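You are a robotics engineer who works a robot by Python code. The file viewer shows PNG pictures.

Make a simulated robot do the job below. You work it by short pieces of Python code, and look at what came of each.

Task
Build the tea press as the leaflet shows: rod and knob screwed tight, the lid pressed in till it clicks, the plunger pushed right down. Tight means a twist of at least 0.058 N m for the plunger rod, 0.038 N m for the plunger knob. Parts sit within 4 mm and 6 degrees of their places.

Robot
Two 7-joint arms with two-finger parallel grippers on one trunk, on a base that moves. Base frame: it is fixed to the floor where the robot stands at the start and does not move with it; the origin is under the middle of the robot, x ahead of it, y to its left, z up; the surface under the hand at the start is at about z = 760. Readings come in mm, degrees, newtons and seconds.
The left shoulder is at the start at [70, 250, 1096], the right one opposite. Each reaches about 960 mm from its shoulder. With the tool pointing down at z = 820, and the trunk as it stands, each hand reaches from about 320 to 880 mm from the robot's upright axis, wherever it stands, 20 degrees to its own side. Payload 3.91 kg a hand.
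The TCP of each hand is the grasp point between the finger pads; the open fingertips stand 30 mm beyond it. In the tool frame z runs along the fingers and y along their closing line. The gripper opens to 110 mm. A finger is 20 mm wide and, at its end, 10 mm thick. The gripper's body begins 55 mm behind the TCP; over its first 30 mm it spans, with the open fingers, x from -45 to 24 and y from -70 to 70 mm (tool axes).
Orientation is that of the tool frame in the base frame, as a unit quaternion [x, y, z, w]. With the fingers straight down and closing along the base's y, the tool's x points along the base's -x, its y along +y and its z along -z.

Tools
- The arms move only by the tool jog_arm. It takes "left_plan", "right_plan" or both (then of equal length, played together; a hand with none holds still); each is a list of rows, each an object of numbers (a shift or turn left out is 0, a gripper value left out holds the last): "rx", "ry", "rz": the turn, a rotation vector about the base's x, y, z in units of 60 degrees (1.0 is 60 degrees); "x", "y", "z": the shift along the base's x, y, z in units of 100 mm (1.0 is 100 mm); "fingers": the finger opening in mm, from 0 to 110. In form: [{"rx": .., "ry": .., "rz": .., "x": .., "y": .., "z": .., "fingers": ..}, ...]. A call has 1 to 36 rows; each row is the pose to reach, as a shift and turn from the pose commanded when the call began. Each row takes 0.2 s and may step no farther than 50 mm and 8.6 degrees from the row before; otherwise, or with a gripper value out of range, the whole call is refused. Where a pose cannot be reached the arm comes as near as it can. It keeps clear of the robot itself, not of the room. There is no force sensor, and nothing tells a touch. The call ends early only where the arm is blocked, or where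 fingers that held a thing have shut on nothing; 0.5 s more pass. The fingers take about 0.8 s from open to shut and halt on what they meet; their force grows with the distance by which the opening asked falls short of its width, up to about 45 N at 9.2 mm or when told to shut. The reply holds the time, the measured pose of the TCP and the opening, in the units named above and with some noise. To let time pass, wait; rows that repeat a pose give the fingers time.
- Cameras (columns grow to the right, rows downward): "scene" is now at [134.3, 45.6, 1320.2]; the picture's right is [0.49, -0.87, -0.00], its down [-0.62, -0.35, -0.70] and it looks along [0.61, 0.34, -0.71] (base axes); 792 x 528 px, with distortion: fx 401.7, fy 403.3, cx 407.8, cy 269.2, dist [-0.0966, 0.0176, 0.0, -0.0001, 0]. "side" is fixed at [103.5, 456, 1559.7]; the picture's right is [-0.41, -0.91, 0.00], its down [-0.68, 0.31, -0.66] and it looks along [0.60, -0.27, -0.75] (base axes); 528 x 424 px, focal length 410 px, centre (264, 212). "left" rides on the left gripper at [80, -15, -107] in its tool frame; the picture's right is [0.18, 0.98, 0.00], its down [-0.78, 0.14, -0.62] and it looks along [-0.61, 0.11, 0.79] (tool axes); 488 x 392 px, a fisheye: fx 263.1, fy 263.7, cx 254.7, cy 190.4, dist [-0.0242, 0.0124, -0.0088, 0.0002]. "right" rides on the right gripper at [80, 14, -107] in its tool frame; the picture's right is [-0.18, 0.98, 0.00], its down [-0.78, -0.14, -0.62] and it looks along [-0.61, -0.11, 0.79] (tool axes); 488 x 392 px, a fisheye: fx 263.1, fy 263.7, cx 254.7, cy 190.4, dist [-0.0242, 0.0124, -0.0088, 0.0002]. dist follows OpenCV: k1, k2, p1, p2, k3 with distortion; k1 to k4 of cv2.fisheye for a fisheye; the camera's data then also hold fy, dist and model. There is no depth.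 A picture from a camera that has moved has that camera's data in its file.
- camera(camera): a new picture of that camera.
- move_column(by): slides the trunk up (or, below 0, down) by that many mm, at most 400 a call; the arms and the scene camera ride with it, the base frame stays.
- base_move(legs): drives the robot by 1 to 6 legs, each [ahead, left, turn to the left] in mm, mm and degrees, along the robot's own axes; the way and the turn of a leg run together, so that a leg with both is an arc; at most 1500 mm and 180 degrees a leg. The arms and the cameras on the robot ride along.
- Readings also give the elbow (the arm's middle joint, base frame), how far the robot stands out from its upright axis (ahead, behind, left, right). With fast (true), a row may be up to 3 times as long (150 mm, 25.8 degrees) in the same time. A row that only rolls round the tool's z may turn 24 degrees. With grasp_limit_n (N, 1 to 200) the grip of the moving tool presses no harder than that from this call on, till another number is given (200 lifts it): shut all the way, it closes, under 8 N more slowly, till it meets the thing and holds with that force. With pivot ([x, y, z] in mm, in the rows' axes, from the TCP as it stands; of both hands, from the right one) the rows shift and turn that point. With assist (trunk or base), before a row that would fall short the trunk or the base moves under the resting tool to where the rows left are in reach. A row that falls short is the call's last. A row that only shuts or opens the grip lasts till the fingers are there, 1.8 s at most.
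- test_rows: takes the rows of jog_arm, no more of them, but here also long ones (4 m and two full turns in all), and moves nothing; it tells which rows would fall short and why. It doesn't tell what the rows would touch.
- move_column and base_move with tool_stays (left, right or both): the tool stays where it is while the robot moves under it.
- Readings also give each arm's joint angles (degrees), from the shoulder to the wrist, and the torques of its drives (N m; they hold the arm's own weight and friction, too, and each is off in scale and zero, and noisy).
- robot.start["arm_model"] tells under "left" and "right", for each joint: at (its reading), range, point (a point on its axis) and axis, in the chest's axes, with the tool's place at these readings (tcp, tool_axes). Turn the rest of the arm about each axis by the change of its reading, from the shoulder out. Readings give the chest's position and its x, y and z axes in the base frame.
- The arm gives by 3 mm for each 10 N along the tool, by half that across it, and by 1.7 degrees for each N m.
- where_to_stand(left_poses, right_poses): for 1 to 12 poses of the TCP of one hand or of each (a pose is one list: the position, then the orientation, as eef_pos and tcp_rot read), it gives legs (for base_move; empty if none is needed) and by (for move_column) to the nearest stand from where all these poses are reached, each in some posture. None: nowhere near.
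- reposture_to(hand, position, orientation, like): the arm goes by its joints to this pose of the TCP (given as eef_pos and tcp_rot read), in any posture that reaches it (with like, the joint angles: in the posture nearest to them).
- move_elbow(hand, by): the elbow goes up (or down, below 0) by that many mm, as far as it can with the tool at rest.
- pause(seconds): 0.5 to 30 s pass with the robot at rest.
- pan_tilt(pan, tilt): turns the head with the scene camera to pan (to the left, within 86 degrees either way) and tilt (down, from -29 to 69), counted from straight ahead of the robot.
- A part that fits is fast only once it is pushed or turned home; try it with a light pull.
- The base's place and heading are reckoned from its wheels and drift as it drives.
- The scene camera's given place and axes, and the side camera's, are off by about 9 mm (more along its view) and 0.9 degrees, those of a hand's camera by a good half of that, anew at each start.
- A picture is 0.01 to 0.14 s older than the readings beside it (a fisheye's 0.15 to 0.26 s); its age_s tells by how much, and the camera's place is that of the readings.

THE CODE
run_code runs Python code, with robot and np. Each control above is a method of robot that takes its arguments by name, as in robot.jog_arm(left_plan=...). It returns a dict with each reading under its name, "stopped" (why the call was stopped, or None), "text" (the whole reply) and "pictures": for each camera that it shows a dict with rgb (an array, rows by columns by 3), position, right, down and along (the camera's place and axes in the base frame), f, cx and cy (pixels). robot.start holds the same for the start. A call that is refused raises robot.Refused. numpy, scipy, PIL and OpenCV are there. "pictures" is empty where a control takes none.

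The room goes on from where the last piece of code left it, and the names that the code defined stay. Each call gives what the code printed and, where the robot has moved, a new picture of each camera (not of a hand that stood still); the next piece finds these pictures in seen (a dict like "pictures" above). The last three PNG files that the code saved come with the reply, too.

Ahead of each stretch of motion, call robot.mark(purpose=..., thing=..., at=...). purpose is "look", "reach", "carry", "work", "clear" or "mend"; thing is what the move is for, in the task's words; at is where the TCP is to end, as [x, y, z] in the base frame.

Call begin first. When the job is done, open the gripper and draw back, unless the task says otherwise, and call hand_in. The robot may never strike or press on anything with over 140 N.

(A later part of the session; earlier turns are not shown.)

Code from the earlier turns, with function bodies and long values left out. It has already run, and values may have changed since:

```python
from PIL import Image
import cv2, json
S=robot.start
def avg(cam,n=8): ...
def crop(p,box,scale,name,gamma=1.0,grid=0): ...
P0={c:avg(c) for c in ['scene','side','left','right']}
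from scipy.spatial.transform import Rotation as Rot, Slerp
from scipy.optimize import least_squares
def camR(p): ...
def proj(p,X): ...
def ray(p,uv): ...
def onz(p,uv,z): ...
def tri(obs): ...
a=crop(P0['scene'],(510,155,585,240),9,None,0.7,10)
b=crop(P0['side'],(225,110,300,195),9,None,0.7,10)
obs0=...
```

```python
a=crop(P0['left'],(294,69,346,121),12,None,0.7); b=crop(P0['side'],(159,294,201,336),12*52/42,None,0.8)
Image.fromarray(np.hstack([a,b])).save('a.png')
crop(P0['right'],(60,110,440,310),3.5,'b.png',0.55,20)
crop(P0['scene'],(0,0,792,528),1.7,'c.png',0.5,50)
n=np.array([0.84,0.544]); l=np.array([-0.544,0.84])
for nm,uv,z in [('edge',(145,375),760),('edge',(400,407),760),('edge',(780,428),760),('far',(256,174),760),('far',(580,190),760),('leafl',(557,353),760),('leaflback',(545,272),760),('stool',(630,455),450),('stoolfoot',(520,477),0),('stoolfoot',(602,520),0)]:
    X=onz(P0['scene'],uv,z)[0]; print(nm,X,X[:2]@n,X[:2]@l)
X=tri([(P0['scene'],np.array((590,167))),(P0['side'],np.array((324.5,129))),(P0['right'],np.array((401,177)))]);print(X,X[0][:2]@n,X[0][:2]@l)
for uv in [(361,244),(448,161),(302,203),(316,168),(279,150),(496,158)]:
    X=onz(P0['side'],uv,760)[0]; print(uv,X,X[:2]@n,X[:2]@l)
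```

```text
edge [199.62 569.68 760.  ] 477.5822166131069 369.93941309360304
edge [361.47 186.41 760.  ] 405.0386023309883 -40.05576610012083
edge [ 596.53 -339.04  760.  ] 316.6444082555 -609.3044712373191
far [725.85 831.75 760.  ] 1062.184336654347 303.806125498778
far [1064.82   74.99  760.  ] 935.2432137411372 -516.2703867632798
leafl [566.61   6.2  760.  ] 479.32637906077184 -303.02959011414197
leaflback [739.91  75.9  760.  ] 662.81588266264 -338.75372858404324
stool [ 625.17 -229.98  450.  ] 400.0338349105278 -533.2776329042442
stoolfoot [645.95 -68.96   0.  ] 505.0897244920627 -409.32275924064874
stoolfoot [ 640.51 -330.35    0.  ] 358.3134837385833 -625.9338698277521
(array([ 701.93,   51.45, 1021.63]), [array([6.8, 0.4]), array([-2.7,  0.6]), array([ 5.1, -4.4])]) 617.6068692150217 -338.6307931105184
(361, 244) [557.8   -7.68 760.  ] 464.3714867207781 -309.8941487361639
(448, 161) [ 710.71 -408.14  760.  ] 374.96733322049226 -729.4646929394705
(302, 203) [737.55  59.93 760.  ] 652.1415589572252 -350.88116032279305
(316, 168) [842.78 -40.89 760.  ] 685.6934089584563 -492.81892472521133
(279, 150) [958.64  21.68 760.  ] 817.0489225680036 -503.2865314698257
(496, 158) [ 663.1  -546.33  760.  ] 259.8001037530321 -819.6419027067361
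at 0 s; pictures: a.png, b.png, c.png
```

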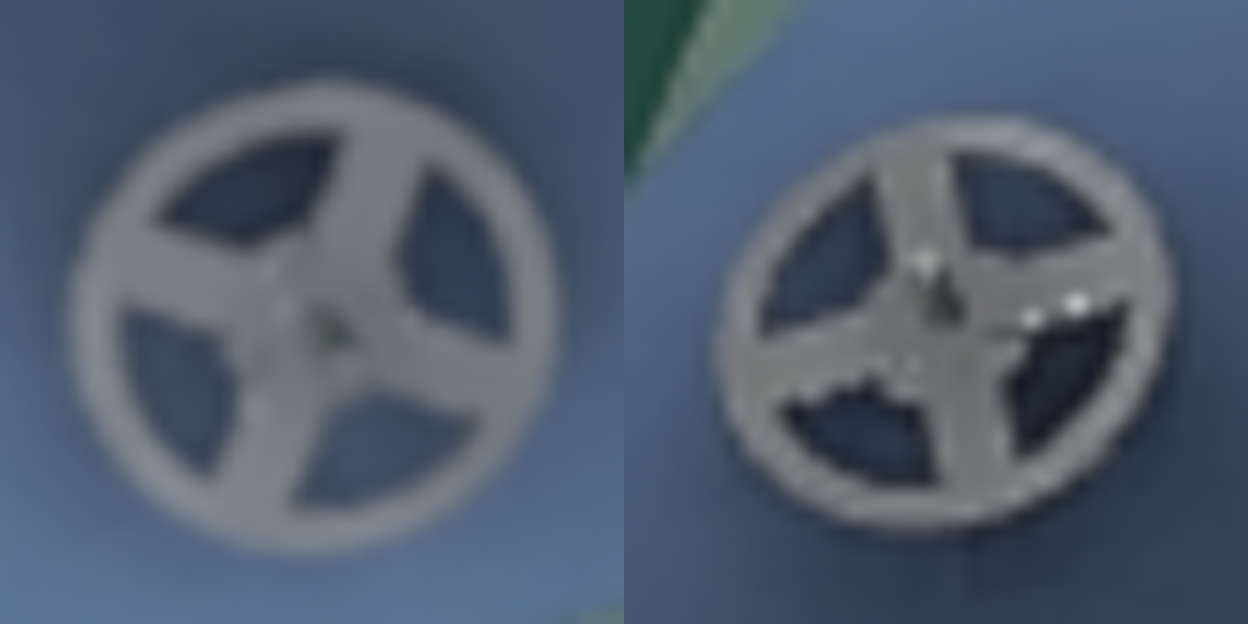

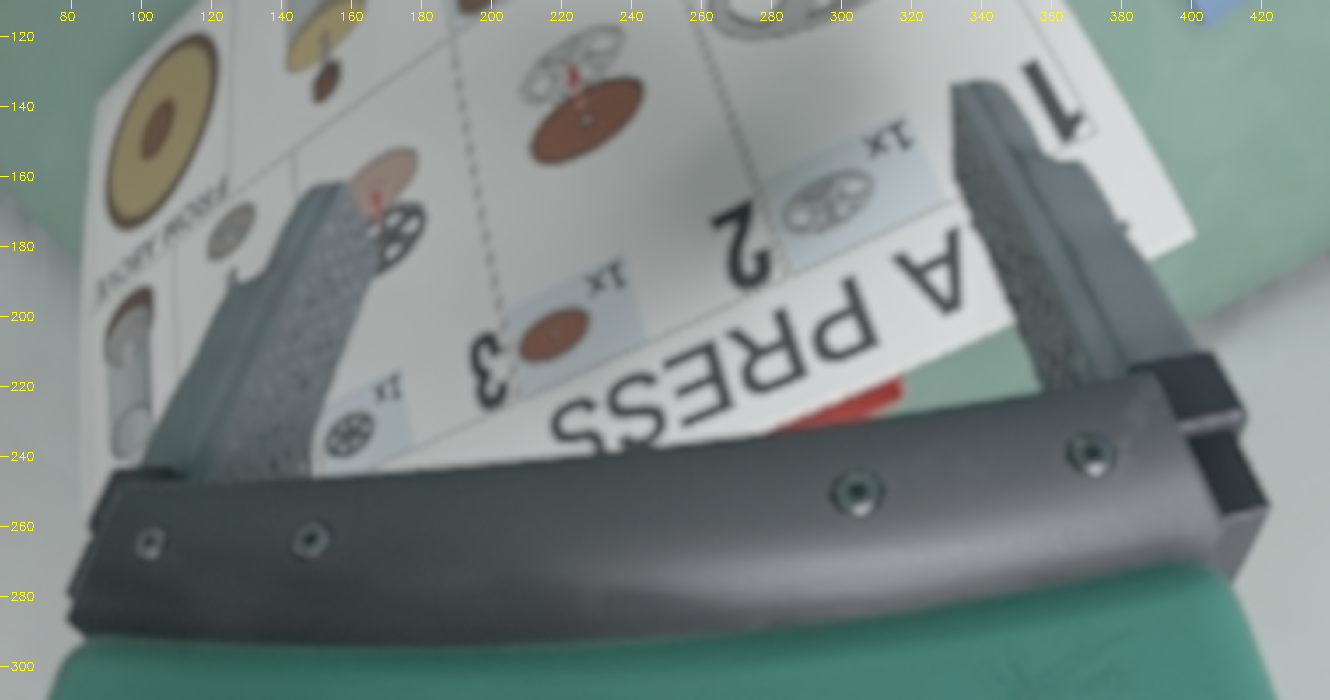

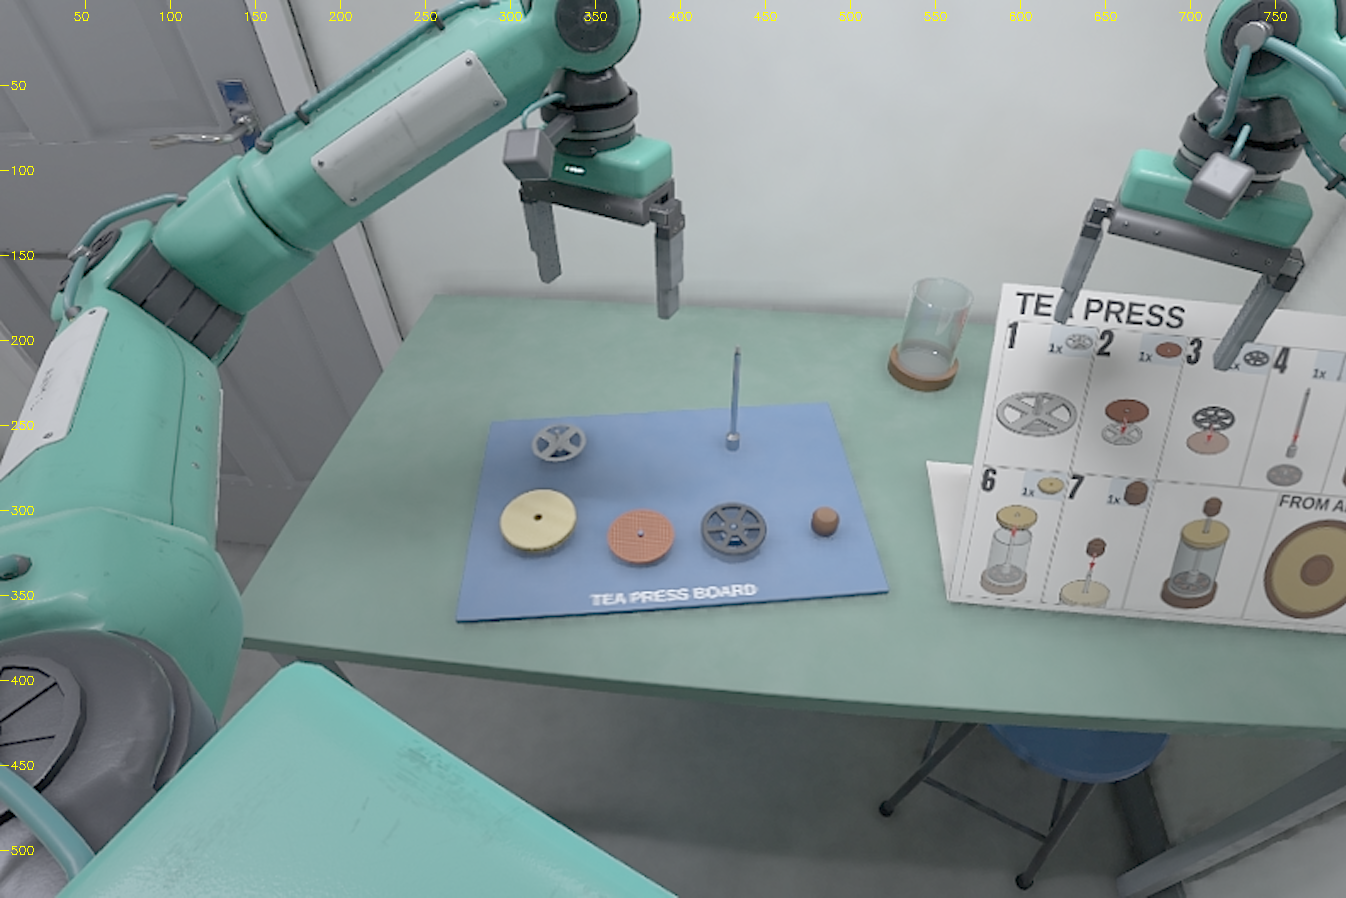

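```python
AM=S['arm_model']
def fk(hand,q):
    m=AM[hand]; R=np.eye(3); t=np.zeros(3); pts=[]
    for i in range(7):
        p=np.array(m['point'][i]); a=np.array(m['axis'][i]); a=a/np.linalg.norm(a)
        pts.append(R@p+t)
        Ri=Rot.from_rotvec(a*np.radians(q[i]-m['at'][i])).as_matrix()
        t=t+R@(p-Ri@p); R=R@Ri
    return R@np.array(m['tcp'])+t, R@np.array(m['tool_axes']).T, pts
RD=np.array([[-1,0,0],[0,1,0],[0,0,-1.]])
def Rz(d): return Rot.from_euler('z',d,degrees=True).as_matrix()
def down(yaw): return Rz(yaw)@RD
def ik(hand,pos,R,base,q0=None):
    # base=(x,y,heading,chest z)
    Rb=Rz(base[2]); p=Rb.T@(np.array(pos)-np.array([base[0],base[1],base[3]]))-np.array([5,0,0]); Rl=Rb.T@R
    m=AM[hand]; rg=np.array(m['range']); q0=np.clip(np.array(m['at'] if q0 is None else q0,float),rg[:,0]+1,rg[:,1]-1)
    def f(q):
        t,Rq,_=fk(hand,q); return np.r_[t-p,300*Rot.from_matrix(Rq@Rl.T).as_rotvec(),0.01*(q-q0)[:6]]
    s=least_squares(f,q0,bounds=(rg[:,0],rg[:,1])); e=Rb@(fk(hand,s.x)[2][3]+[5,0,0])+[base[0],base[1],base[3]]
    return s.x,np.linalg.norm(s.fun[:6]),e
keyL=dict(mesh=(478,299,800),spiral=(528,220,803),cross=(545,451,803),rod=(641,279,890),crossup=(545,451,1000),glassup=(879,125,1050),glass=(879,125,895),lid=(443,400,803),lidup=(443,400,900))
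for base in [(200,15,20,1176),(190,40,15,1176),(180,60,10,1176)]:
    print(base,'edge gap',411-(base[0]*.917+base[1]*.4))
    for k,v in keyL.items():
        q,e,el=ik('left',v,down(base[2]),base); print('  ',k,q.round(0),round(e,1),el.round(0))
    for k,v in dict(knob=(586,138,800),top=(879,125,950),cross=(545,451,803)).items():
        q,e,el=ik('right',v,down(base[2]+30),base); print('  R',k,q.round(0),round(e,1),el.round(0))
ps=[robot.camera(camera='left') for _ in range(6)]
print(ps[0].keys()); print(np.array([p['pictures']['left']['position'] for p in ps])); print(np.array([p['pictures']['left']['along']*1000 for p in ps]))
```

```text
(200, 15, 20, 1176) edge gap 221.6
   mesh [ 50.  49. -83. 132.  56. -90.  82.] 0.0 [ 287.  616. 1001.]
   spiral [ 54.  33. -85. 124.  57. -94.  89.] 0.0 [379. 559. 978.]
   cross [ 52.  59. -74. 116.  66. -83.  55.] 0.0 [ 236.  648. 1047.]
   rod [ 65.  32. -76. 111.  71. -98.  75.] 0.0 [ 413.  568. 1037.]
   crossup [  69.   61.  -63.  123.   86. -102.   59.] 0.0 [ 250.  662. 1113.]
   glassup [  88.   -9.  -74.   49.   78. -101.   57.] 0.0 [ 577.  329. 1171.]
   glass [ 76.  -9. -79.  48.  71. -91.  56.] 0.0 [ 568.  326. 1087.]
   lid [ 48.  67. -79. 133.  59. -81.  67.] 0.0 [ 185.  656. 1062.]
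   lidup [ 57.  69. -72. 140.  73. -90.  69.] 0.0 [ 184.  665. 1097.]
  R knob [  68.   22.  -98.  115. -115.   85. -115.] 0.0 [ 726. -202. 1034.]
  R top [  82.   26.  -82.   79.  -98.   93. -158.] 0.0 [ 749. -222. 1127.]
  R cross [  65.  -23.  -90.   57. -114.   86. -129.] 5.6 [ 600.   79. 1027.]
(190, 40, 15, 1176) edge gap 220.76999999999998
   mesh [ 49.  50. -83. 134.  55. -90.  83.] 0.0 [ 322.  635. 1001.]
   spiral [ 54.  34. -85. 125.  57. -94.  89.] 0.0 [410. 571. 979.]
   cross [ 51.  63. -75. 119.  66. -81.  56.] 0.0 [ 257.  675. 1058.]
   rod [ 64.  35. -75. 113.  71. -98.  74.] 0.0 [ 436.  585. 1037.]
   crossup [  69.   65.  -63.  126.   87. -101.   59.] 0.0 [ 269.  688. 1120.]
   glassup [  88.   -5.  -73.   52.   78. -102.   56.] 0.0 [ 591.  347. 1168.]
   glass [ 76.  -5. -78.  51.  71. -91.  54.] 0.0 [ 581.  345. 1085.]
   lid [ 47.  69. -81. 136.  57. -80.  69.] 0.0 [ 217.  683. 1069.]
   lidup [ 57.  72. -73. 143.  72. -89.  70.] 0.0 [ 215.  692. 1104.]
  R knob [  68.   21.  -98.  114. -115.   85. -115.] 0.0 [ 696. -213. 1033.]
  R top [  82.   21.  -83.   75.  -98.   92. -157.] 0.0 [ 720. -209. 1128.]
  R cross [  64.  -23.  -90.   61. -116.   86. -125.] 13.3 [ 591.   68. 1019.]
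(180, 60, 10, 1176) edge gap 221.94
   mesh [ 49.  51. -84. 135.  54. -90.  83.] 0.0 [ 353.  647. 1004.]
   spiral [ 54.  36. -85. 126.  57. -94.  88.] 0.0 [437. 579. 980.]
   cross [ 50.  67. -76. 122.  65. -79.  56.] 0.0 [ 279.  697. 1071.]
   rod [ 64.  38. -74. 115.  71. -97.  73.] 0.0 [ 456.  598. 1039.]
   crossup [ 68.  70. -63. 130.  89. -99.  58.] 0.0 [ 284.  707. 1130.]
   glassup [  87.   -1.  -73.   55.   78. -102.   54.] 0.0 [ 604.  362. 1165.]
   glass [ 75.  -1. -77.  53.  71. -91.  52.] 0.0 [ 593.  360. 1083.]
   lid [ 46.  71. -82. 139.  55. -78.  70.] 0.0 [ 248.  703. 1078.]
   lidup [ 27.  68. -42. 144.  70. -98.  65.] 10.1 [ 228.  694. 1042.]
  R knob [  68.   19.  -97.  111. -114.   85. -115.] 0.0 [ 664. -222. 1033.]
  R top [  83.   15.  -83.   68.  -98.   92. -158.] 0.0 [ 690. -194. 1130.]
  R cross [  62.  -23.  -90.   64. -117.   86. -123.] 25.0 [ 578.   53. 1011.]
dict_keys(['stopped', 'text', 'taken', 'pictures'])
[[ 457.3  339.7 1148.2]
 [ 457.3  339.7 1148.2]
 [ 457.3  339.7 1148.2]
 [ 457.3  339.7 1148.2]
 [ 457.3  339.7 1148.2]
 [ 457.3  339.7 1148.2]]
[[ 604.3  108.8 -789.2]
 [ 604.3  108.8 -789.2]
 [ 604.3  108.8 -789.2]
 [ 604.3  108.8 -789.2]
 [ 604.3  108.8 -789.2]
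 [ 604.3  108.8 -789.2]]
at 0 s; pictures: none, as the robot has not moved
```

```python
def pose(r,hand): return np.array(r[hand+'_eef_pos'],float),Rot.from_quat(r[hand+'_tcp_rot']).as_matrix()
for h in ['left','right']:
    t,R=pose(S,h); p=P0[h]
    print(R.T@(p['position']-t)); print((R.T@camR(p)).T*1000)
print(S['left_eef_pos'],S['left_tcp_rot'])
def overlay(p,box,scale,curves,name,gamma=0.7,grid=0,dots=False):
    a=crop(p,box,scale,None,gamma,grid)
    cols=[(255,0,0),(0,255,0),(0,255,255),(255,0,255),(255,255,0)]
    for i,c in enumerate(curves):
        uv=proj(p,c) if np.shape(c)[-1]==3 else np.atleast_2d(c)
        uv=(uv-box[:2]+.5)*scale
        if dots or len(uv)==1:
            for u in uv: cv2.circle(a,(int(u[0]),int(u[1])),1 if len(uv)>1 else 2,cols[i%5],-1)
        else: cv2.polylines(a,[np.round(uv*16-8).astype(np.int32)],False,cols[i%5],1,cv2.LINE_AA,4)
    if name: Image.fromarray(a).save(name)
    return a
def fingers(t,R,w):
    cs=[]
    for s in (-1,1):
        y=s*w/2
        cs.append(np.array([[10,y,z] for z in np.linspace(-50,30,9)]+[[10,y+s*10,30],[10,y+s*10,10],[10,y+s*10,30],[10,y,30]]+[[-10,y,z] for z in np.linspace(30,-50,9)])@R.T+t)
    return cs
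t,R=pose(S,'left')
overlay(P0['left'],(80,110,420,270),4,fingers(t,R,110),'a.png',0.5,20)
t,R=pose(S,'right')
overlay(P0['right'],(80,110,420,270),4,fingers(t,R,110),'b.png',0.6,20)
```

```text
[  80.4   -14.51 -106.87]
[[ 177.09  984.19   -2.12]
 [-776.79  138.45 -614.35]
 [-604.35  110.44  789.03]]
[  79.1    13.19 -107.43]
[[-178.97  983.85   -1.35]
 [-774.69 -141.76 -616.25]
 [-606.49 -109.24  787.55]]
[537.7, 354.0, 1041.3] [0.0, 1.0, -0.001, 0.0]
at 0 s; pictures: a.png, b.png
```

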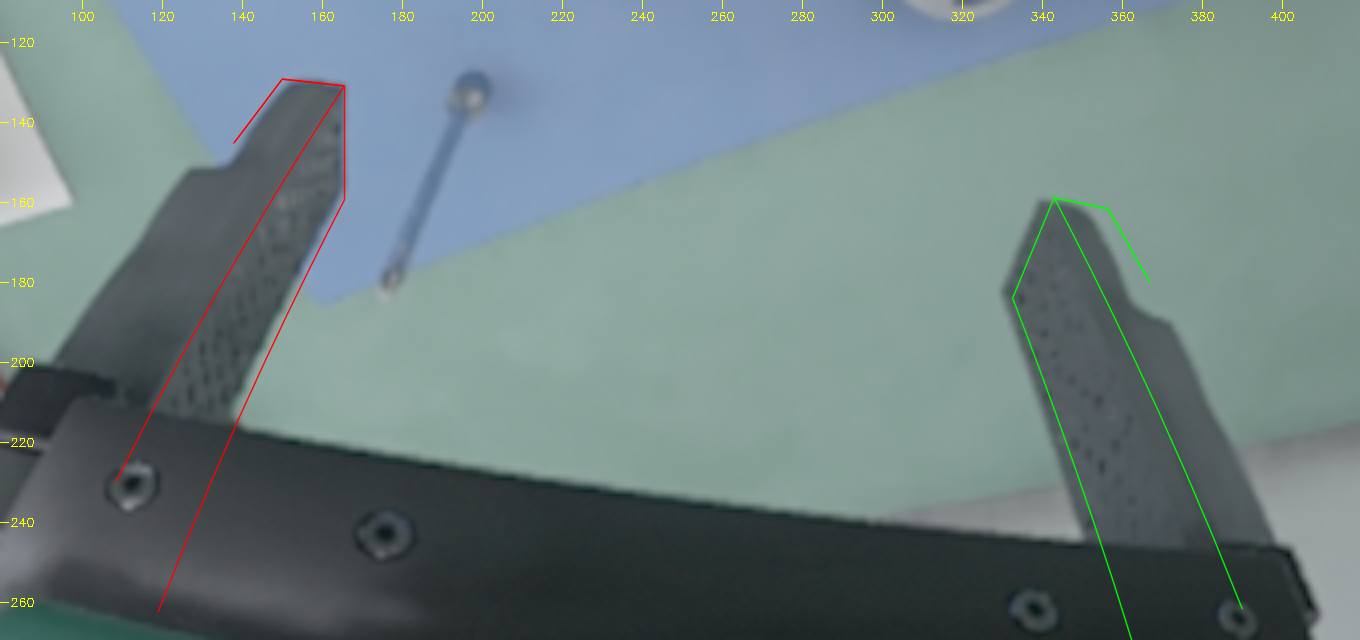

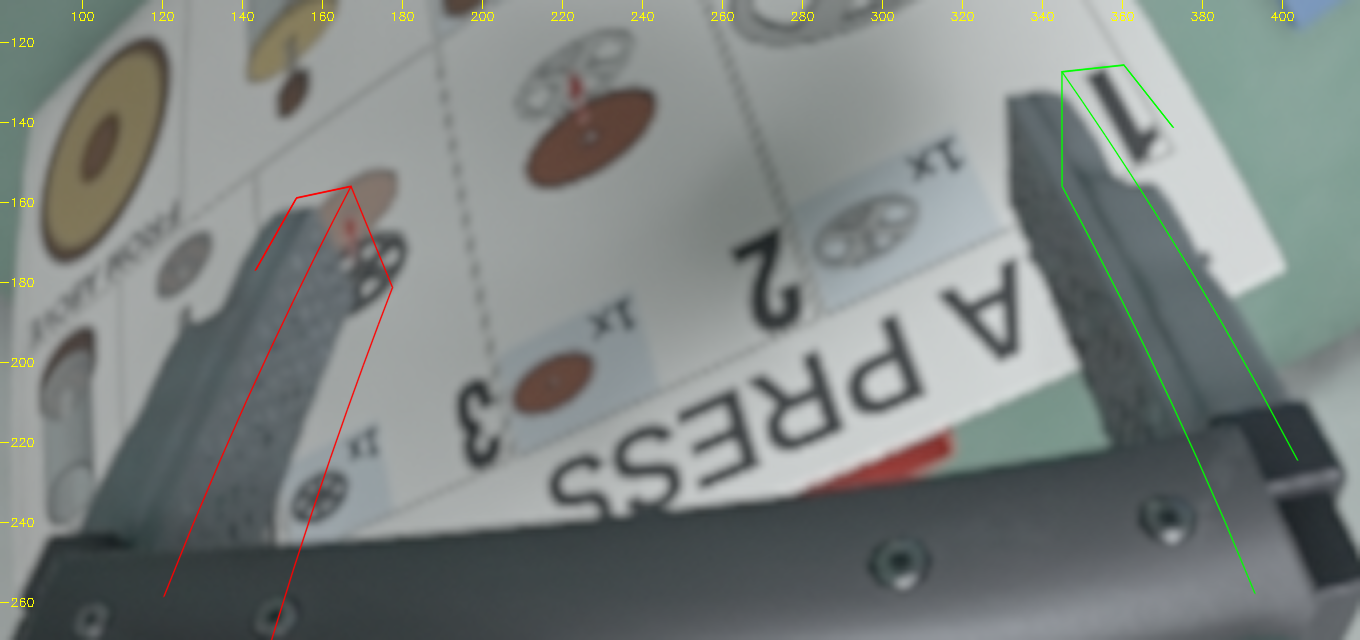

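```python
CMD={h:(pose(S,h)[0],RD.copy()) for h in ['left','right']}
FING={'left':110.,'right':110.}
LAST=S
def mkrows(hand,poses,fing=None):
    t0,R0=CMD[hand]; rows=[]
    for i,(t,R) in enumerate(poses):
        rv=Rot.from_matrix(R@R0.T).as_rotvec(degrees=True)/60; d=(np.asarray(t)-t0)/100
        r=dict(x=float(d[0]),y=float(d[1]),z=float(d[2]),rx=float(rv[0]),ry=float(rv[1]),rz=float(rv[2]))
        f=fing[i] if isinstance(fing,(list,np.ndarray)) else fing
        if f is not None: r['fingers']=float(f)
        rows.append(r)
    return rows
def path(hand,wps,step=35,astep=7,blend=25,nmin=2):
    # smooth path through waypoints [(pos,R)], corners rounded, eased in and out
    W=[CMD[hand]]+[(np.asarray(t,float),R) for t,R in wps]
    L=[max(np.linalg.norm(b[0]-a[0]),Rot.from_matrix(b[1]@a[1].T).magnitude()*57.3/astep*step,1e-3) for a,b in zip(W,W[1:])]
    s=np.r_[0,np.cumsum(L)]; Pp=np.array([w[0] for w in W]); sl=Slerp(s,Rot.from_matrix([w[1] for w in W]))
    n=max(nmin,int(np.ceil(s[-1]/step*1.3)))
    u=np.arange(1,n+1)/n; u=0.45*u+0.55*(3*u*u-2*u**3)
    out=[]
    for x in u*s[-1]:
        b=min(blend,x,s[-1]-x); xs=np.clip(np.linspace(x-b,x+b,21),0,s[-1])
        out.append((np.array([np.interp(xs,s,Pp[:,k]).mean() for k in range(3)]),sl(xs).mean().as_matrix()))
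    return out
def show(r,hand):
    t,R=pose(r,hand); tc,Rc=CMD[hand]
    print(hand,'t',r['time'],'stop',r['stopped'],'pos',t,'err',t-tc,'rerr',Rot.from_matrix(R@Rc.T).as_rotvec(degrees=True),'w',r[hand+'_gripper_width'])
    print('   q',r[hand+'_joint angles'],'tq',r[hand+'_joint torques'],'elbow',r[hand+'_elbow'],'chest',r['chest position'])
def play(hand,poses,fing=None,**kw):
    global LAST
    r=robot.jog_arm(**{hand+'_plan':mkrows(hand,poses,fing)},**kw); LAST=r
    CMD[hand]=(np.array(poses[-1][0],float),poses[-1][1]); show(r,hand)
    if r['stopped']: print(r['text'])
    return r
def go(hand,wps,fing=None,step=35,astep=7,blend=25,nmin=2,**kw):
    return play(hand,path(hand,wps,step,astep,blend,nmin),fing,**kw)
V={}
def snap(name,cam='left',n=6):
    p=avg(cam,n); p['reading']={k:v for k,v in LAST.items() if k!='pictures'}; p['cmd']=dict(CMD); V[name]=p; return p
V['l0']=P0['left']; V['l0']['reading']=S; V['l0']['cmd']=dict(CMD)
ps=path('left',[((490,312,930),down(18))])
print(robot.test_rows(left_plan=mkrows('left',ps,92))['text'])
robot.mark(purpose='reach',thing='filter mesh',at=[478,299,800])
r=play('left',ps,92); print(r['text'])
p=snap('l1'); t,R=pose(r,'left'); print(R.T@(p['position']-t)); print((R.T@camR(p)).T*1000)
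crop(p,(0,0,488,260),2.8,'a.png',0.7,20)
```

```text
every row is in reach
left t 2.2 stop None pos [488.7 307.9 930.6] err [-1.3 -4.1  0.6] rerr [-0.24  0.08  0.06] w 92.1
   q [76.8, 63.1, -70.0, 120.2, 88.9, -99.7, 73.9] tq [15.66, 2.14, 8.29, 3.6, 0.06, -0.29, 0.14] elbow [264.5, 595.6, 1053.9] chest [4.6, 0.9, 1098.1]
time: 2.2
left_eef_pos: [488.7, 307.9, 930.6]
left_tcp_rot: [-0.157, 0.988, -0.002, -0.001]
left_gripper_width: 92.1
left_joint angles: [76.8, 63.1, -70.0, 120.2, 88.9, -99.7, 73.9]
left_joint torques: [15.66, 2.14, 8.29, 3.6, 0.06, -0.29, 0.14]
left_elbow: [264.5, 595.6, 1053.9]
right_eef_pos: [667.4, -55.5, 1057.2]
right_tcp_rot: [0.0, 1.0, -0.001, 0.0]
right_gripper_width: 110.0
right_joint angles: [96.2, 16.6, -76.2, 73.3, -88.8, 106.5, -122.5]
right_joint torques: [29.36, -1.17, 11.01, -0.13, 0.02, 0.09, -0.15]
right_elbow: [457.2, -345.1, 1141.8]
left joints allow a turn about the tool's z of: [240.0, -90.0]
trunk travel left (down, up): [-531.0, 409.0]
robot x, y, heading: [-0.5, 0.5, 0.1]
stands out: [722.0, 290.0, 678.0, 426.0]
chest position: [4.6, 0.9, 1098.1]
chest axes: [[1.0, 0.0, -0.0041], [0.0, 1.0, -0.0011], [0.0041, 0.0011, 1.0]]
head pan, tilt: [29.2, 45.2]
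[  78.86  -15.26 -106.34]
[[ 177.41  984.13    3.3 ]
 [-775.67  141.9  -614.97]
 [-605.68  106.54  788.54]]
at 2 s; pictures: scene, left, side, a.png
```

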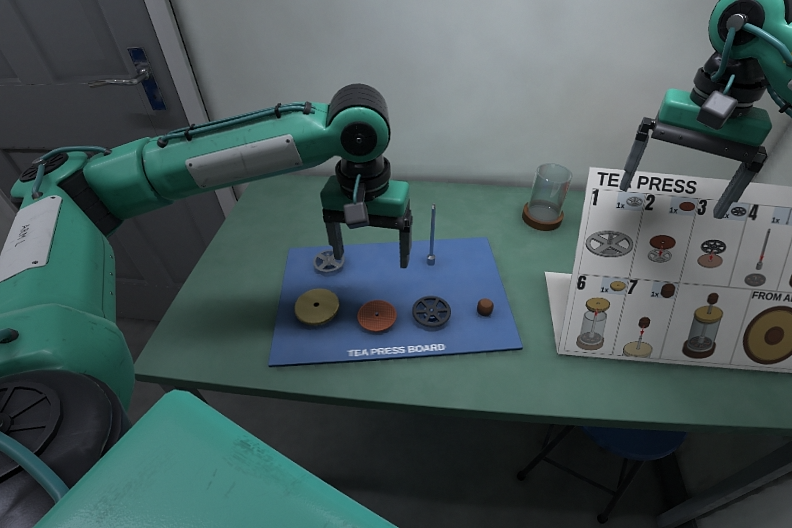

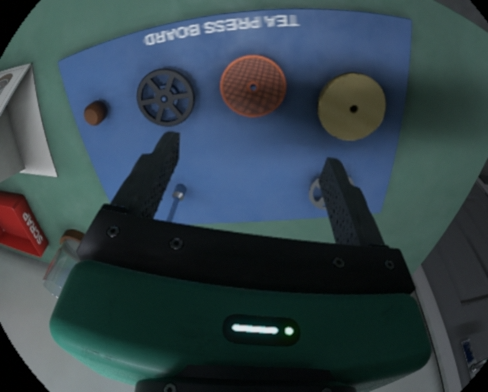

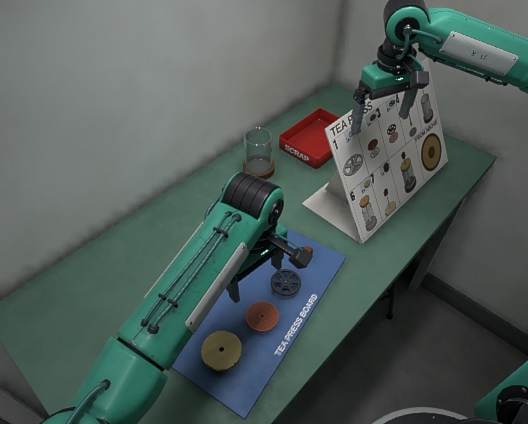

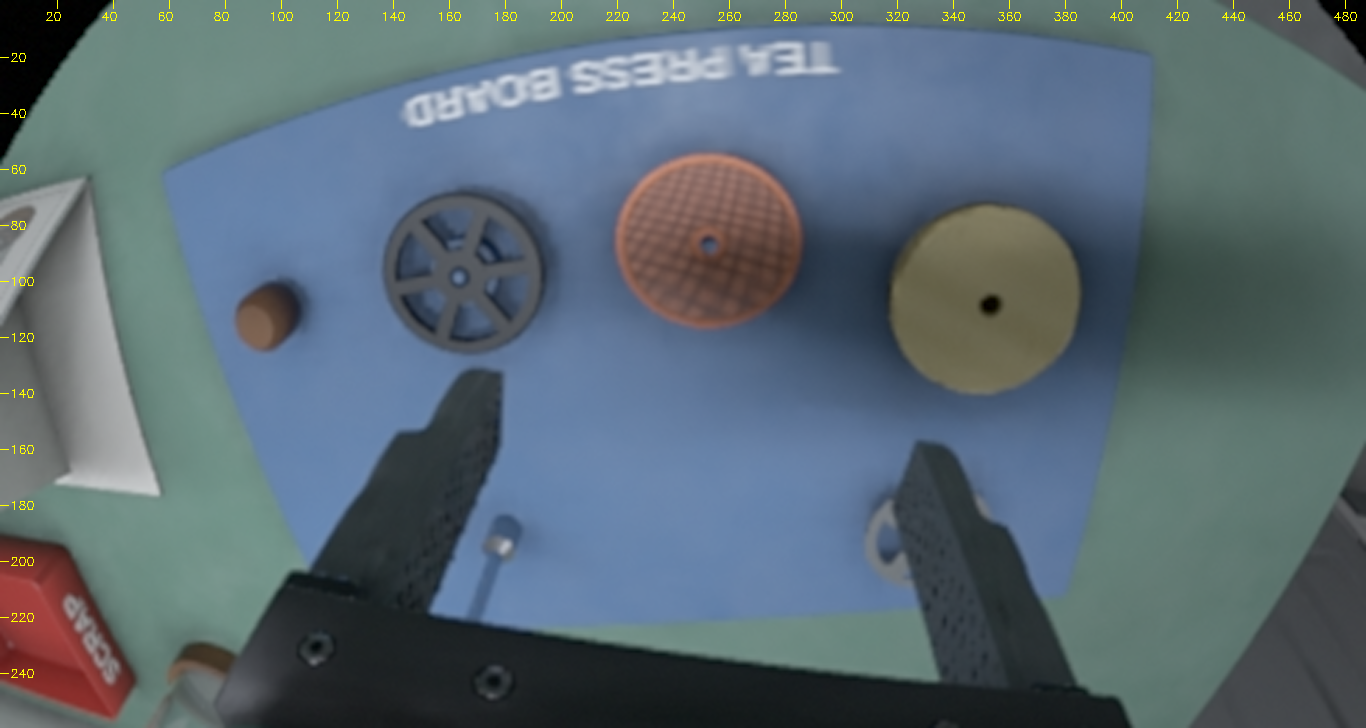

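```python
print(r['pictures'].keys())
for nm,p in [('jog',r['pictures'].get('left')),('seen',seen['left']),('avg',V['l1']),('now',robot.camera(camera='left')['pictures']['left'])]:
    if p: print(nm,p['position'],p['right']*1000,p['along']*1000,p['age_s'])
p=robot.camera(camera='right')['pictures']['right']; print(p['position'],p['right']*1000,p['along']*1000); p=P0['right']; print(p['position'],p['right']*1000,p['along']*1000)
p=robot.camera(camera='scene')['pictures']['scene']; print(p['position'],p['right']*1000,p['along']*1000); p=P0['scene']; print(p['position'],p['right']*1000,p['along']*1000)
def fkw(r,h):
    t,R,_=fk(h,r[h+'_joint angles']); C=np.array(r['chest axes']).T
    return C@t+r['chest position'],C@R
for rr,pp in [(S,V['l0']),(r,V['l1'])]:
    t,R=fkw(rr,'left'); t2,R2=pose(rr,'left'); print(t,t2,Rot.from_matrix(R@R2.T).as_rotvec(degrees=True)); print(R.T@(pp['position']-t),(R.T@camR(pp)).T.ravel()*1000)
print(robot.test_rows(left_plan=[dict(z=0.0)]))
```

```text
dict_keys([])
seen [ 418.6  269.4 1037.2] [-473.7  880.6   -6.4] [ 541.8  285.7 -790.5] 0.188
avg [ 418.6  269.4 1037.2] [-473.7  880.6   -6.4] [ 541.8  285.7 -790.5] 0.188
now [ 418.6  269.4 1037.2] [-473.7  880.6   -6.4] [ 541.8  285.7 -790.5] 0.188
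[ 588.5  -42.  1164.7] [178.9 983.9  -1.7] [ 605.6 -111.6 -787.8]
[ 588.3  -41.8 1164.5] [179.  983.9  -0.6] [ 606.4 -110.8 -787.3]
[ 134.1   45.5 1321.1] [ 487.8 -872.9   -1. ] [ 612.1  342.9 -712.6]
[ 134.3   45.6 1320.2] [ 487.8 -872.9   -1. ] [ 612.   342.9 -712.7]
[ 533.72  353.18 1044.83] [ 537.7  354.  1041.3] [ 0.09 -0.17 -0.03]
[  76.11  -13.57 -103.59] [ 177.59  984.12   -1.17 -778.53  139.7  -611.91 -602.02  109.52  790.98]
[485.3  306.24 934.22] [488.7 307.9 930.6] [ 0.   -0.32 -0.11]
[  74.53  -15.05 -103.11] [ 179.46  983.78    0.64 -778.68  142.37 -611.09 -601.26  109.1   791.61]
{'stopped': None, 'text': 'every row is in reach', 'every row is in reach': '', 'pictures': {}}
at 2 s; pictures: scene, side
```

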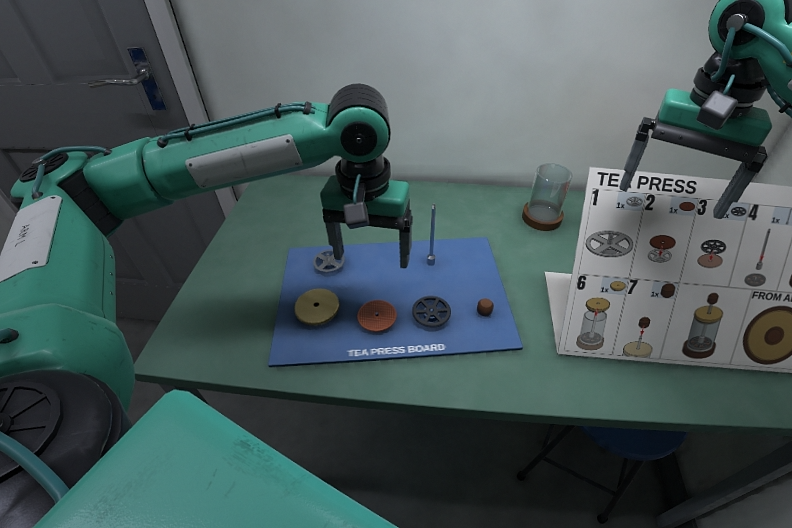

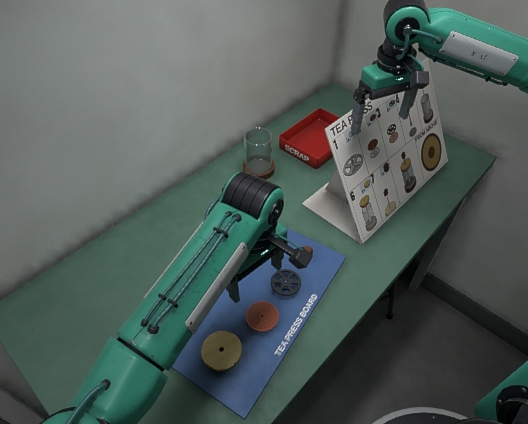

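```python
from scipy.ndimage import map_coordinates, gaussian_filter1d
def orth(R):
    u,_,vt=np.linalg.svd(R); return u@vt
def nomR(s):
    r=np.array([s*0.1785,0.984,0]); a=np.array([-0.6055,s*0.1098,0.788]); return orth(np.stack([r,np.cross(a,r),a],1))
NOM={'left':(np.array([79.7,-14.6,-106.8]),nomR(1)),'right':(np.array([79.7,14.4,-106.8]),nomR(-1))}
def handpose(p,h='left'):
    R=camR(p)@NOM[h][1].T; return p['position']-R@NOM[h][0],R
CAL={c:np.zeros(6) for c in ['left','right','scene','side']}
def cal(p,c,x=None):
    x=CAL[c] if x is None else x
    R=camR(p); R2=R@Rot.from_rotvec(np.radians(x[3:])).as_matrix(); q=dict(p); q['position']=p['position']+R@x[:3]
    q['right'],q['down'],q['along']=R2.T; return q
def circ(c,r,n=90,R=np.eye(3)):
    a=np.linspace(0,2*np.pi,n); return np.asarray(c)+r*np.stack([np.cos(a),np.sin(a),0*a],1)@R.T
def samp(img,uv):
    return np.stack([map_coordinates(img[...,k],[uv[...,1],uv[...,0]],order=3,mode='nearest') for k in range(3)],-1)
def edges(p,uv,w=3,thr=4,mask=None):
    tg=np.gradient(uv,axis=0); tg/=np.linalg.norm(tg,axis=1)[:,None]+1e-9; nr=np.stack([tg[:,1],-tg[:,0]],1)
    s=np.arange(-w,w+.01,.1); pts=uv[:,None]+nr[:,None]*s[None,:,None]
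    g=np.linalg.norm(gaussian_filter1d(samp(p['rgb'].astype(float),pts),4,axis=1,order=1,mode='nearest'),axis=2)*10
    i=g.argmax(1); out=pts[np.arange(len(uv)),i]; H,W=p['rgb'].shape[:2]
    ok=(i>6)&(i<len(s)-7)&(g.max(1)>thr)&(out[:,0]>2)&(out[:,0]<W-3)&(out[:,1]>2)&(out[:,1]<H-3)
    out=out[ok]
    if mask is not None: out=out[mask[np.round(out[:,1]).astype(int),np.round(out[:,0]).astype(int)]==0]
    return out
def handmask(p,h='left',dil=9):
    t,R=handpose(p,h); q=cal(p,h); w=p['reading'][h+'_gripper_width']; m=np.zeros(p['rgb'].shape[:2],np.uint8)
    for s in (-1,1):
        for (z0,z1,th) in [(0,30,10),(-55,3,16)]:
            X=np.array([[x,s*(w/2+y),z] for x in(-10,10) for y in(0,th) for z in (z0,(z0+z1)/2,z1)])@R.T+t
            cv2.fillConvexPoly(m,cv2.convexHull(np.round(proj(q,X)).astype(np.int32)),1)
    poly=np.array([(104,204),(250,229),(410,245),(440,392),(40,392),(50,310)]) if h=='left' else np.array([(90,243),(250,236),(410,208),(440,392),(55,392)])
    cv2.fillPoly(m,[poly.astype(np.int32)],1)
    return cv2.dilate(m,np.ones((dil,dil),np.uint8))
def cres(q,uv,c,r,th=0):
    # signed distance (px) of edge points from the outline of an upright cylinder, top centre c
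    c=np.asarray(c,float); d=ray(q,uv); out=[]
    for z in ([c[2]] if th==0 else np.linspace(c[2],c[2]-th,5)):
        t=(z-q['position'][2])/d[:,2]; X=q['position']+d*t[:,None]; e=X[:,:2]-c[:2]; rr=np.linalg.norm(e,axis=1); e=e/rr[:,None]
        tg=np.c_[-e[:,1],e[:,0],0*rr]; nn=np.cross(d,tg); nn/=np.linalg.norm(nn,axis=1)[:,None]
        out.append((rr-r)*np.abs((nn[:,:2]*e).sum(1))*q['f']/t)
    return np.min(out,0)
def fitcirc(q,c,r,mask=None,ws=(6,3,2),th=0,thr=4,fixr=False,n=90):
    c=np.array(c,float)
    for w in ws:
        uv=edges(q,proj(q,circ(c,r,n)),w,thr,mask)
        s=least_squares(lambda x:np.r_[cres(q,uv,[x[0],x[1],c[2]],x[2],th),(x[2]-r)*(100 if fixr else 0)],[c[0],c[1],r],loss='soft_l1',f_scale=0.3)
        c[:2]=s.x[:2]; r=s.x[2]
    return c,r,uv,np.median(np.abs(s.fun))
OBJ={'mesh':[479,300,781,34,1.5],'lid':[443,402,785,39,5],'spiral':[530,220,785,33,4],'cross':[547,452,781,31,2]}
E={}
for vn in ['l0','l1']:
    p=V[vn]; m=handmask(p); cs=[]
    print(vn,handpose(p)[0],Rot.from_matrix(handpose(p)[1]@p['cmd']['left'][1].T).as_rotvec(degrees=True))
    for k,o in OBJ.items():
        if vn=='l1' and k=='cross': continue
        c,rr,uv,e=fitcirc(p,o[:3],o[3],m,th=o[4]); print(' ',k,c,round(rr,2),len(uv),round(e,2)); cs.append(uv); E[vn,k]=uv
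    overlay(p,(130,0,400,150),5,cs,vn+'.png',dots=True)
```

```text
l0 [ 536.83  354.17 1041.25] [-0.01  0.1  -0.08]
  mesh [480.89 302.44 781.  ] 33.01 90 0.11
  lid [445.43 402.96 785.  ] 37.78 66 0.11
  spiral [531.4  223.99 785.  ] 31.7 88 0.43
  cross [549.47 453.6  781.  ] 25.01 74 0.1
l1 [489.85 307.11 930.09] [-0.43  0.02 -0.  ]
  mesh [481.48 298.96 781.  ] 32.83 90 0.07
  lid [446.76 400.31 785.  ] 37.89 90 0.33
  spiral [531.72 221.   785.  ] 30.96 73 0.33
at 2 s; pictures: l0.png, l1.png
```

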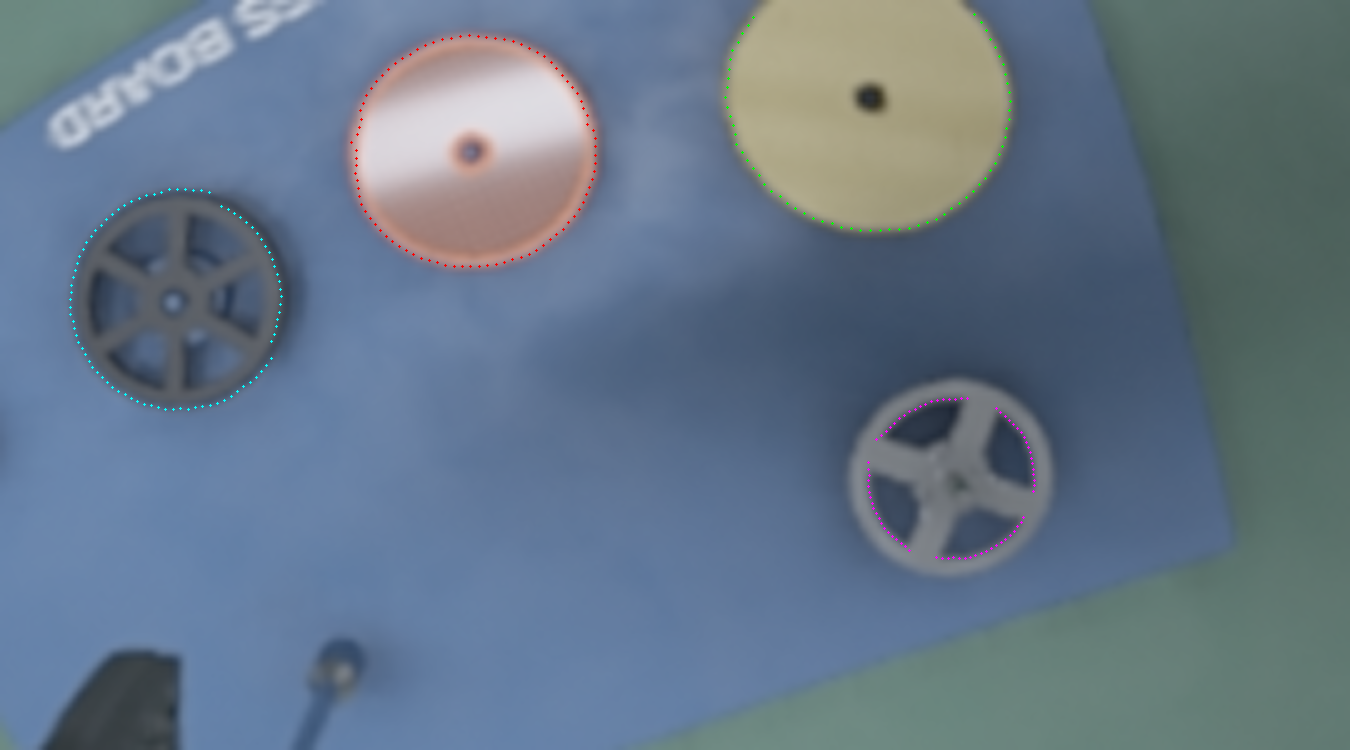

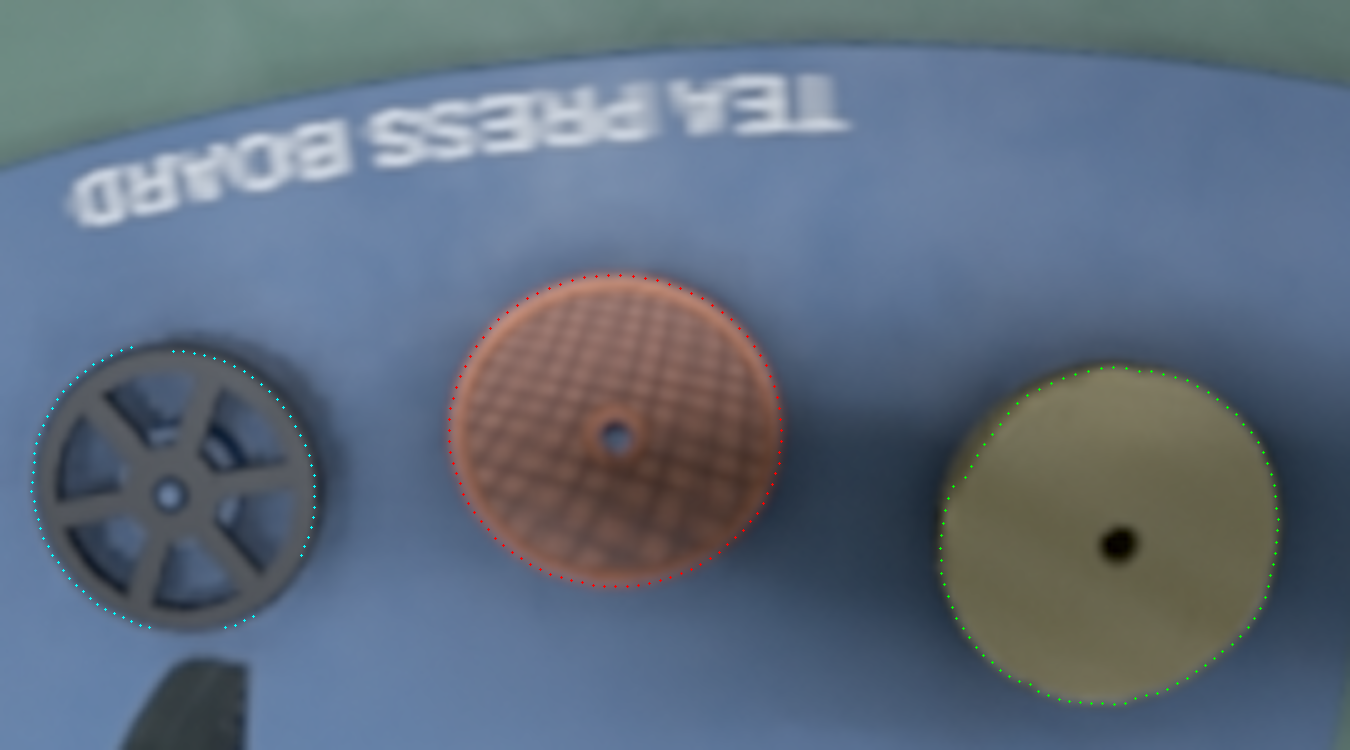

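```python
r=go('left',[((482,300,830),down(32))],86)
p=snap('l2'); print(handpose(p)[0],Rot.from_matrix(handpose(p)[1]@p['cmd']['left'][1].T).as_rotvec(degrees=True))
snap('s2','scene'); snap('d2','side')
crop(p,(0,0,488,260),2.8,'a.png',0.7,20)
```

```text
left t 3.4 stop None pos [482.2 298.2 832.1] err [ 0.2 -1.8  2.1] rerr [ 0.02  0.36 -0.31] w 85.9
   q [68.6, 62.5, -76.2, 120.4, 78.9, -90.4, 88.5] tq [15.1, 4.4, 8.23, 5.33, -0.08, -0.17, 0.05] elbow [258.9, 595.6, 1027.2] chest [4.2, 1.3, 1095.4]
[482.24 299.57 833.05] [ 0.03  0.26 -0.19]
at 3 s; pictures: scene, left, side, a.png
```

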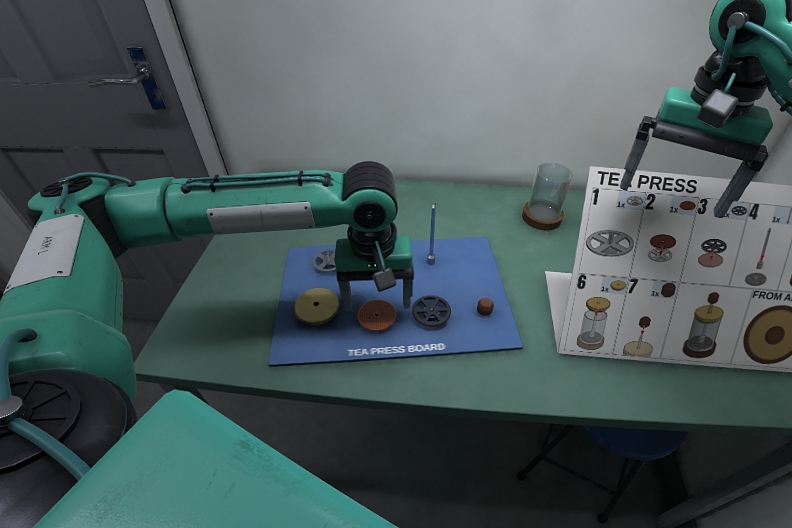

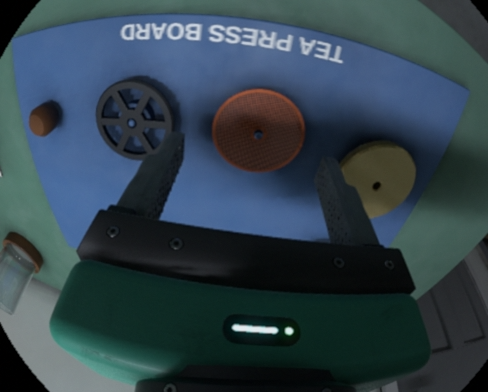

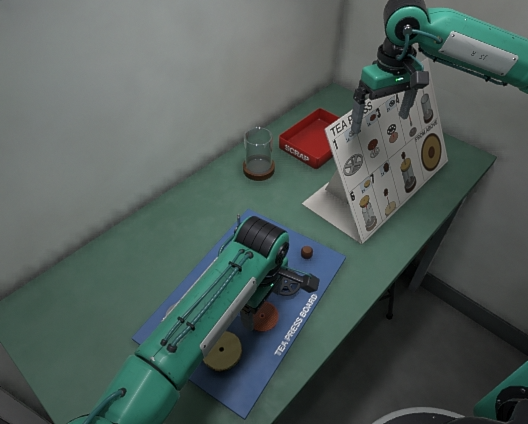

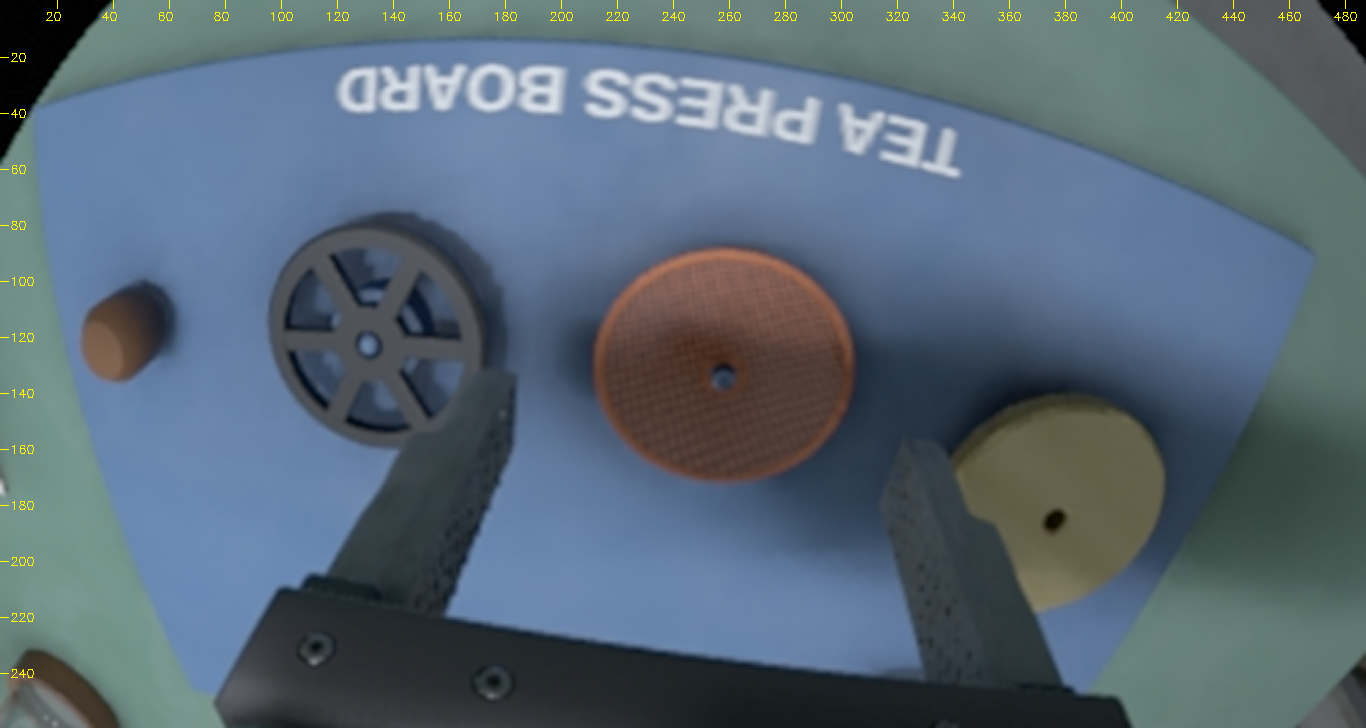

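```python
V['s0']=P0['scene']; V['d0']=P0['side']
CAMOF=lambda vn:{'l':'left','s':'scene','d':'side','r':'right'}[vn[0]]
DEV={}
def Q(vn):
    q=cal(V[vn],CAMOF(vn))
    return cal(q,None,DEV[vn]) if vn in DEV else q
# board rectangle: cx,cy,angle,depth,width,z
BRD=np.array([548,310,33,275,412,765.])
def brd_corners(b):
    n=np.array([np.cos(np.radians(b[2])),np.sin(np.radians(b[2])),0]); l=np.array([-n[1],n[0],0]); c=np.array([b[0],b[1],b[5]])
    return [c+n*b[3]/2*i+l*b[4]/2*j for i,j in [(-1,1),(-1,-1),(1,-1),(1,1)]]
def lres(q,uv,A,B):
    n=np.cross(A-q['position'],B-q['position']); n/=np.linalg.norm(n); return ray(q,uv)@n*q['f']
def board_edges(vn,w=7,mask=None):
    q=Q(vn); C=brd_corners(BRD); out=[]
    g=q['rgb'].astype(float); bl=(g[...,2]-g[...,1])/(g.sum(2)+1)*1000
    qq=dict(q); qq['rgb']=np.stack([g[...,2]-g[...,1]]*3,-1)
    for i in range(4):
        A,B=C[i],C[(i+1)%4]; X=A+(B-A)*np.linspace(.04,.96,50)[:,None]
        X=X[((X-q['position'])@q['along'])/np.linalg.norm(X-q['position'],axis=1)>0.5]
        uv=edges(qq,proj(q,X),w,9,mask) if len(X)>3 else np.zeros((0,2))
        if len(uv)>8:
            d=ray(q,uv); k=np.ones(len(uv),bool)
            for thr in (3,1.5,.7,.5):
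                if k.sum()<4: break
                n=np.linalg.svd(d[k])[2][2]; k=np.abs(d@n)*q['f']<thr
            uv=uv[k]
        out.append(uv if len(uv)>8 else np.zeros((0,2)))
    return out
def blob(p,uv,rad,sign=-1,ch=None):
    uv=np.array(uv,float); g=p['rgb'].astype(float); g=g.mean(2) if ch is None else g@np.array(ch,float)
    yy,xx=np.mgrid[:g.shape[0],:g.shape[1]]
    for _ in range(4):
        d=np.hypot(xx-uv[0],yy-uv[1]); bg=np.median(g[(d>rad)&(d<rad+1.5)]); w=sign*(g-bg)*(d<=rad); w=np.clip(w-0.25*w.max(),0,None); uv=np.array([(w*xx).sum(),(w*yy).sum()])/w.sum()
    return uv
EB={}; EC={}; EP={}
MASK={vn:(handmask(V[vn]) if vn[0]=='l' else None) for vn in ['l0','l1','l2','s0','d0','d2']}
for vn in MASK: EB[vn]=board_edges(vn,7,MASK[vn]); print(vn,[len(e) for e in EB[vn]])
for vn,uv,rad in [('l0',(303.5,19.1),6),('l1',(353.3,108.3),7),('l2',(376.3,185.3),7),('s0',(315.9,303.8),5),('d0',(221.1,348.7),4)]:
    EP[vn,'lid']=blob(V[vn],uv,rad)
for vn,k,uv in [('l0','mesh',None),('l1','mesh',None),('l2','mesh',None),('s0','mesh',(376.3,313.8)),('d0','mesh',(261.7,315.2)),('l0','cross',None),('s0','cross',(328.2,259.5)),('d0','cross',(180.2,315))]:
    o=OBJ[k]; c=onz(V[vn],uv,o[2])[0] if uv else {'mesh':[481,300,781],'cross':[549.5,453.6,781]}[k]
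    c,rr,e,er=fitcirc(V[vn],c,{'mesh':32.8,'cross':31}[k],MASK[vn],ws=(5,3,2) if k=='mesh' else (2,2),th=o[4]); EC[vn,k]=e; print(vn,k,c,rr,er)
overlay(V['l2'],(0,0,488,260),2.8,EB['l2']+[EC['l2','mesh']],'a.png',dots=True)
overlay(V['s0'],(250,220,540,380),4,EB['s0']+[EC['s0','mesh'],EC['s0','cross']],'b.png',dots=True)
crop(V['l2'],(85,65,315,185),6,'c.png',0.6,10)
```

```text
l0 [22, 32, 48, 33]
l1 [50, 38, 16, 47]
l2 [46, 44, 0, 31]
s0 [50, 50, 49, 50]
d0 [40, 43, 41, 39]
d2 [40, 49, 47, 26]
l0 mesh [480.89 302.44 781.  ] 33.01074629457196 0.10604229614949347
l1 mesh [481.48 298.97 781.  ] 32.828032029226435 0.06753921286231541
l2 mesh [476.92 298.05 781.  ] 30.978551504786083 0.27510299980004077
s0 mesh [478.61 299.85 781.  ] 32.753681584378924 0.10218801287754305
d0 mesh [474.17 294.36 781.  ] 33.856819764681724 0.08526430293195664
l0 cross [549.29 453.57 781.  ] 30.432495360191638 0.10252466763819776
s0 cross [545.91 453.11 781.  ] 29.952560697917725 0.15868157042164105
d0 cross [544.62 448.69 781.  ] 30.860557966155355 0.08739723450102212
at 3 s; pictures: a.png, b.png, c.png
```

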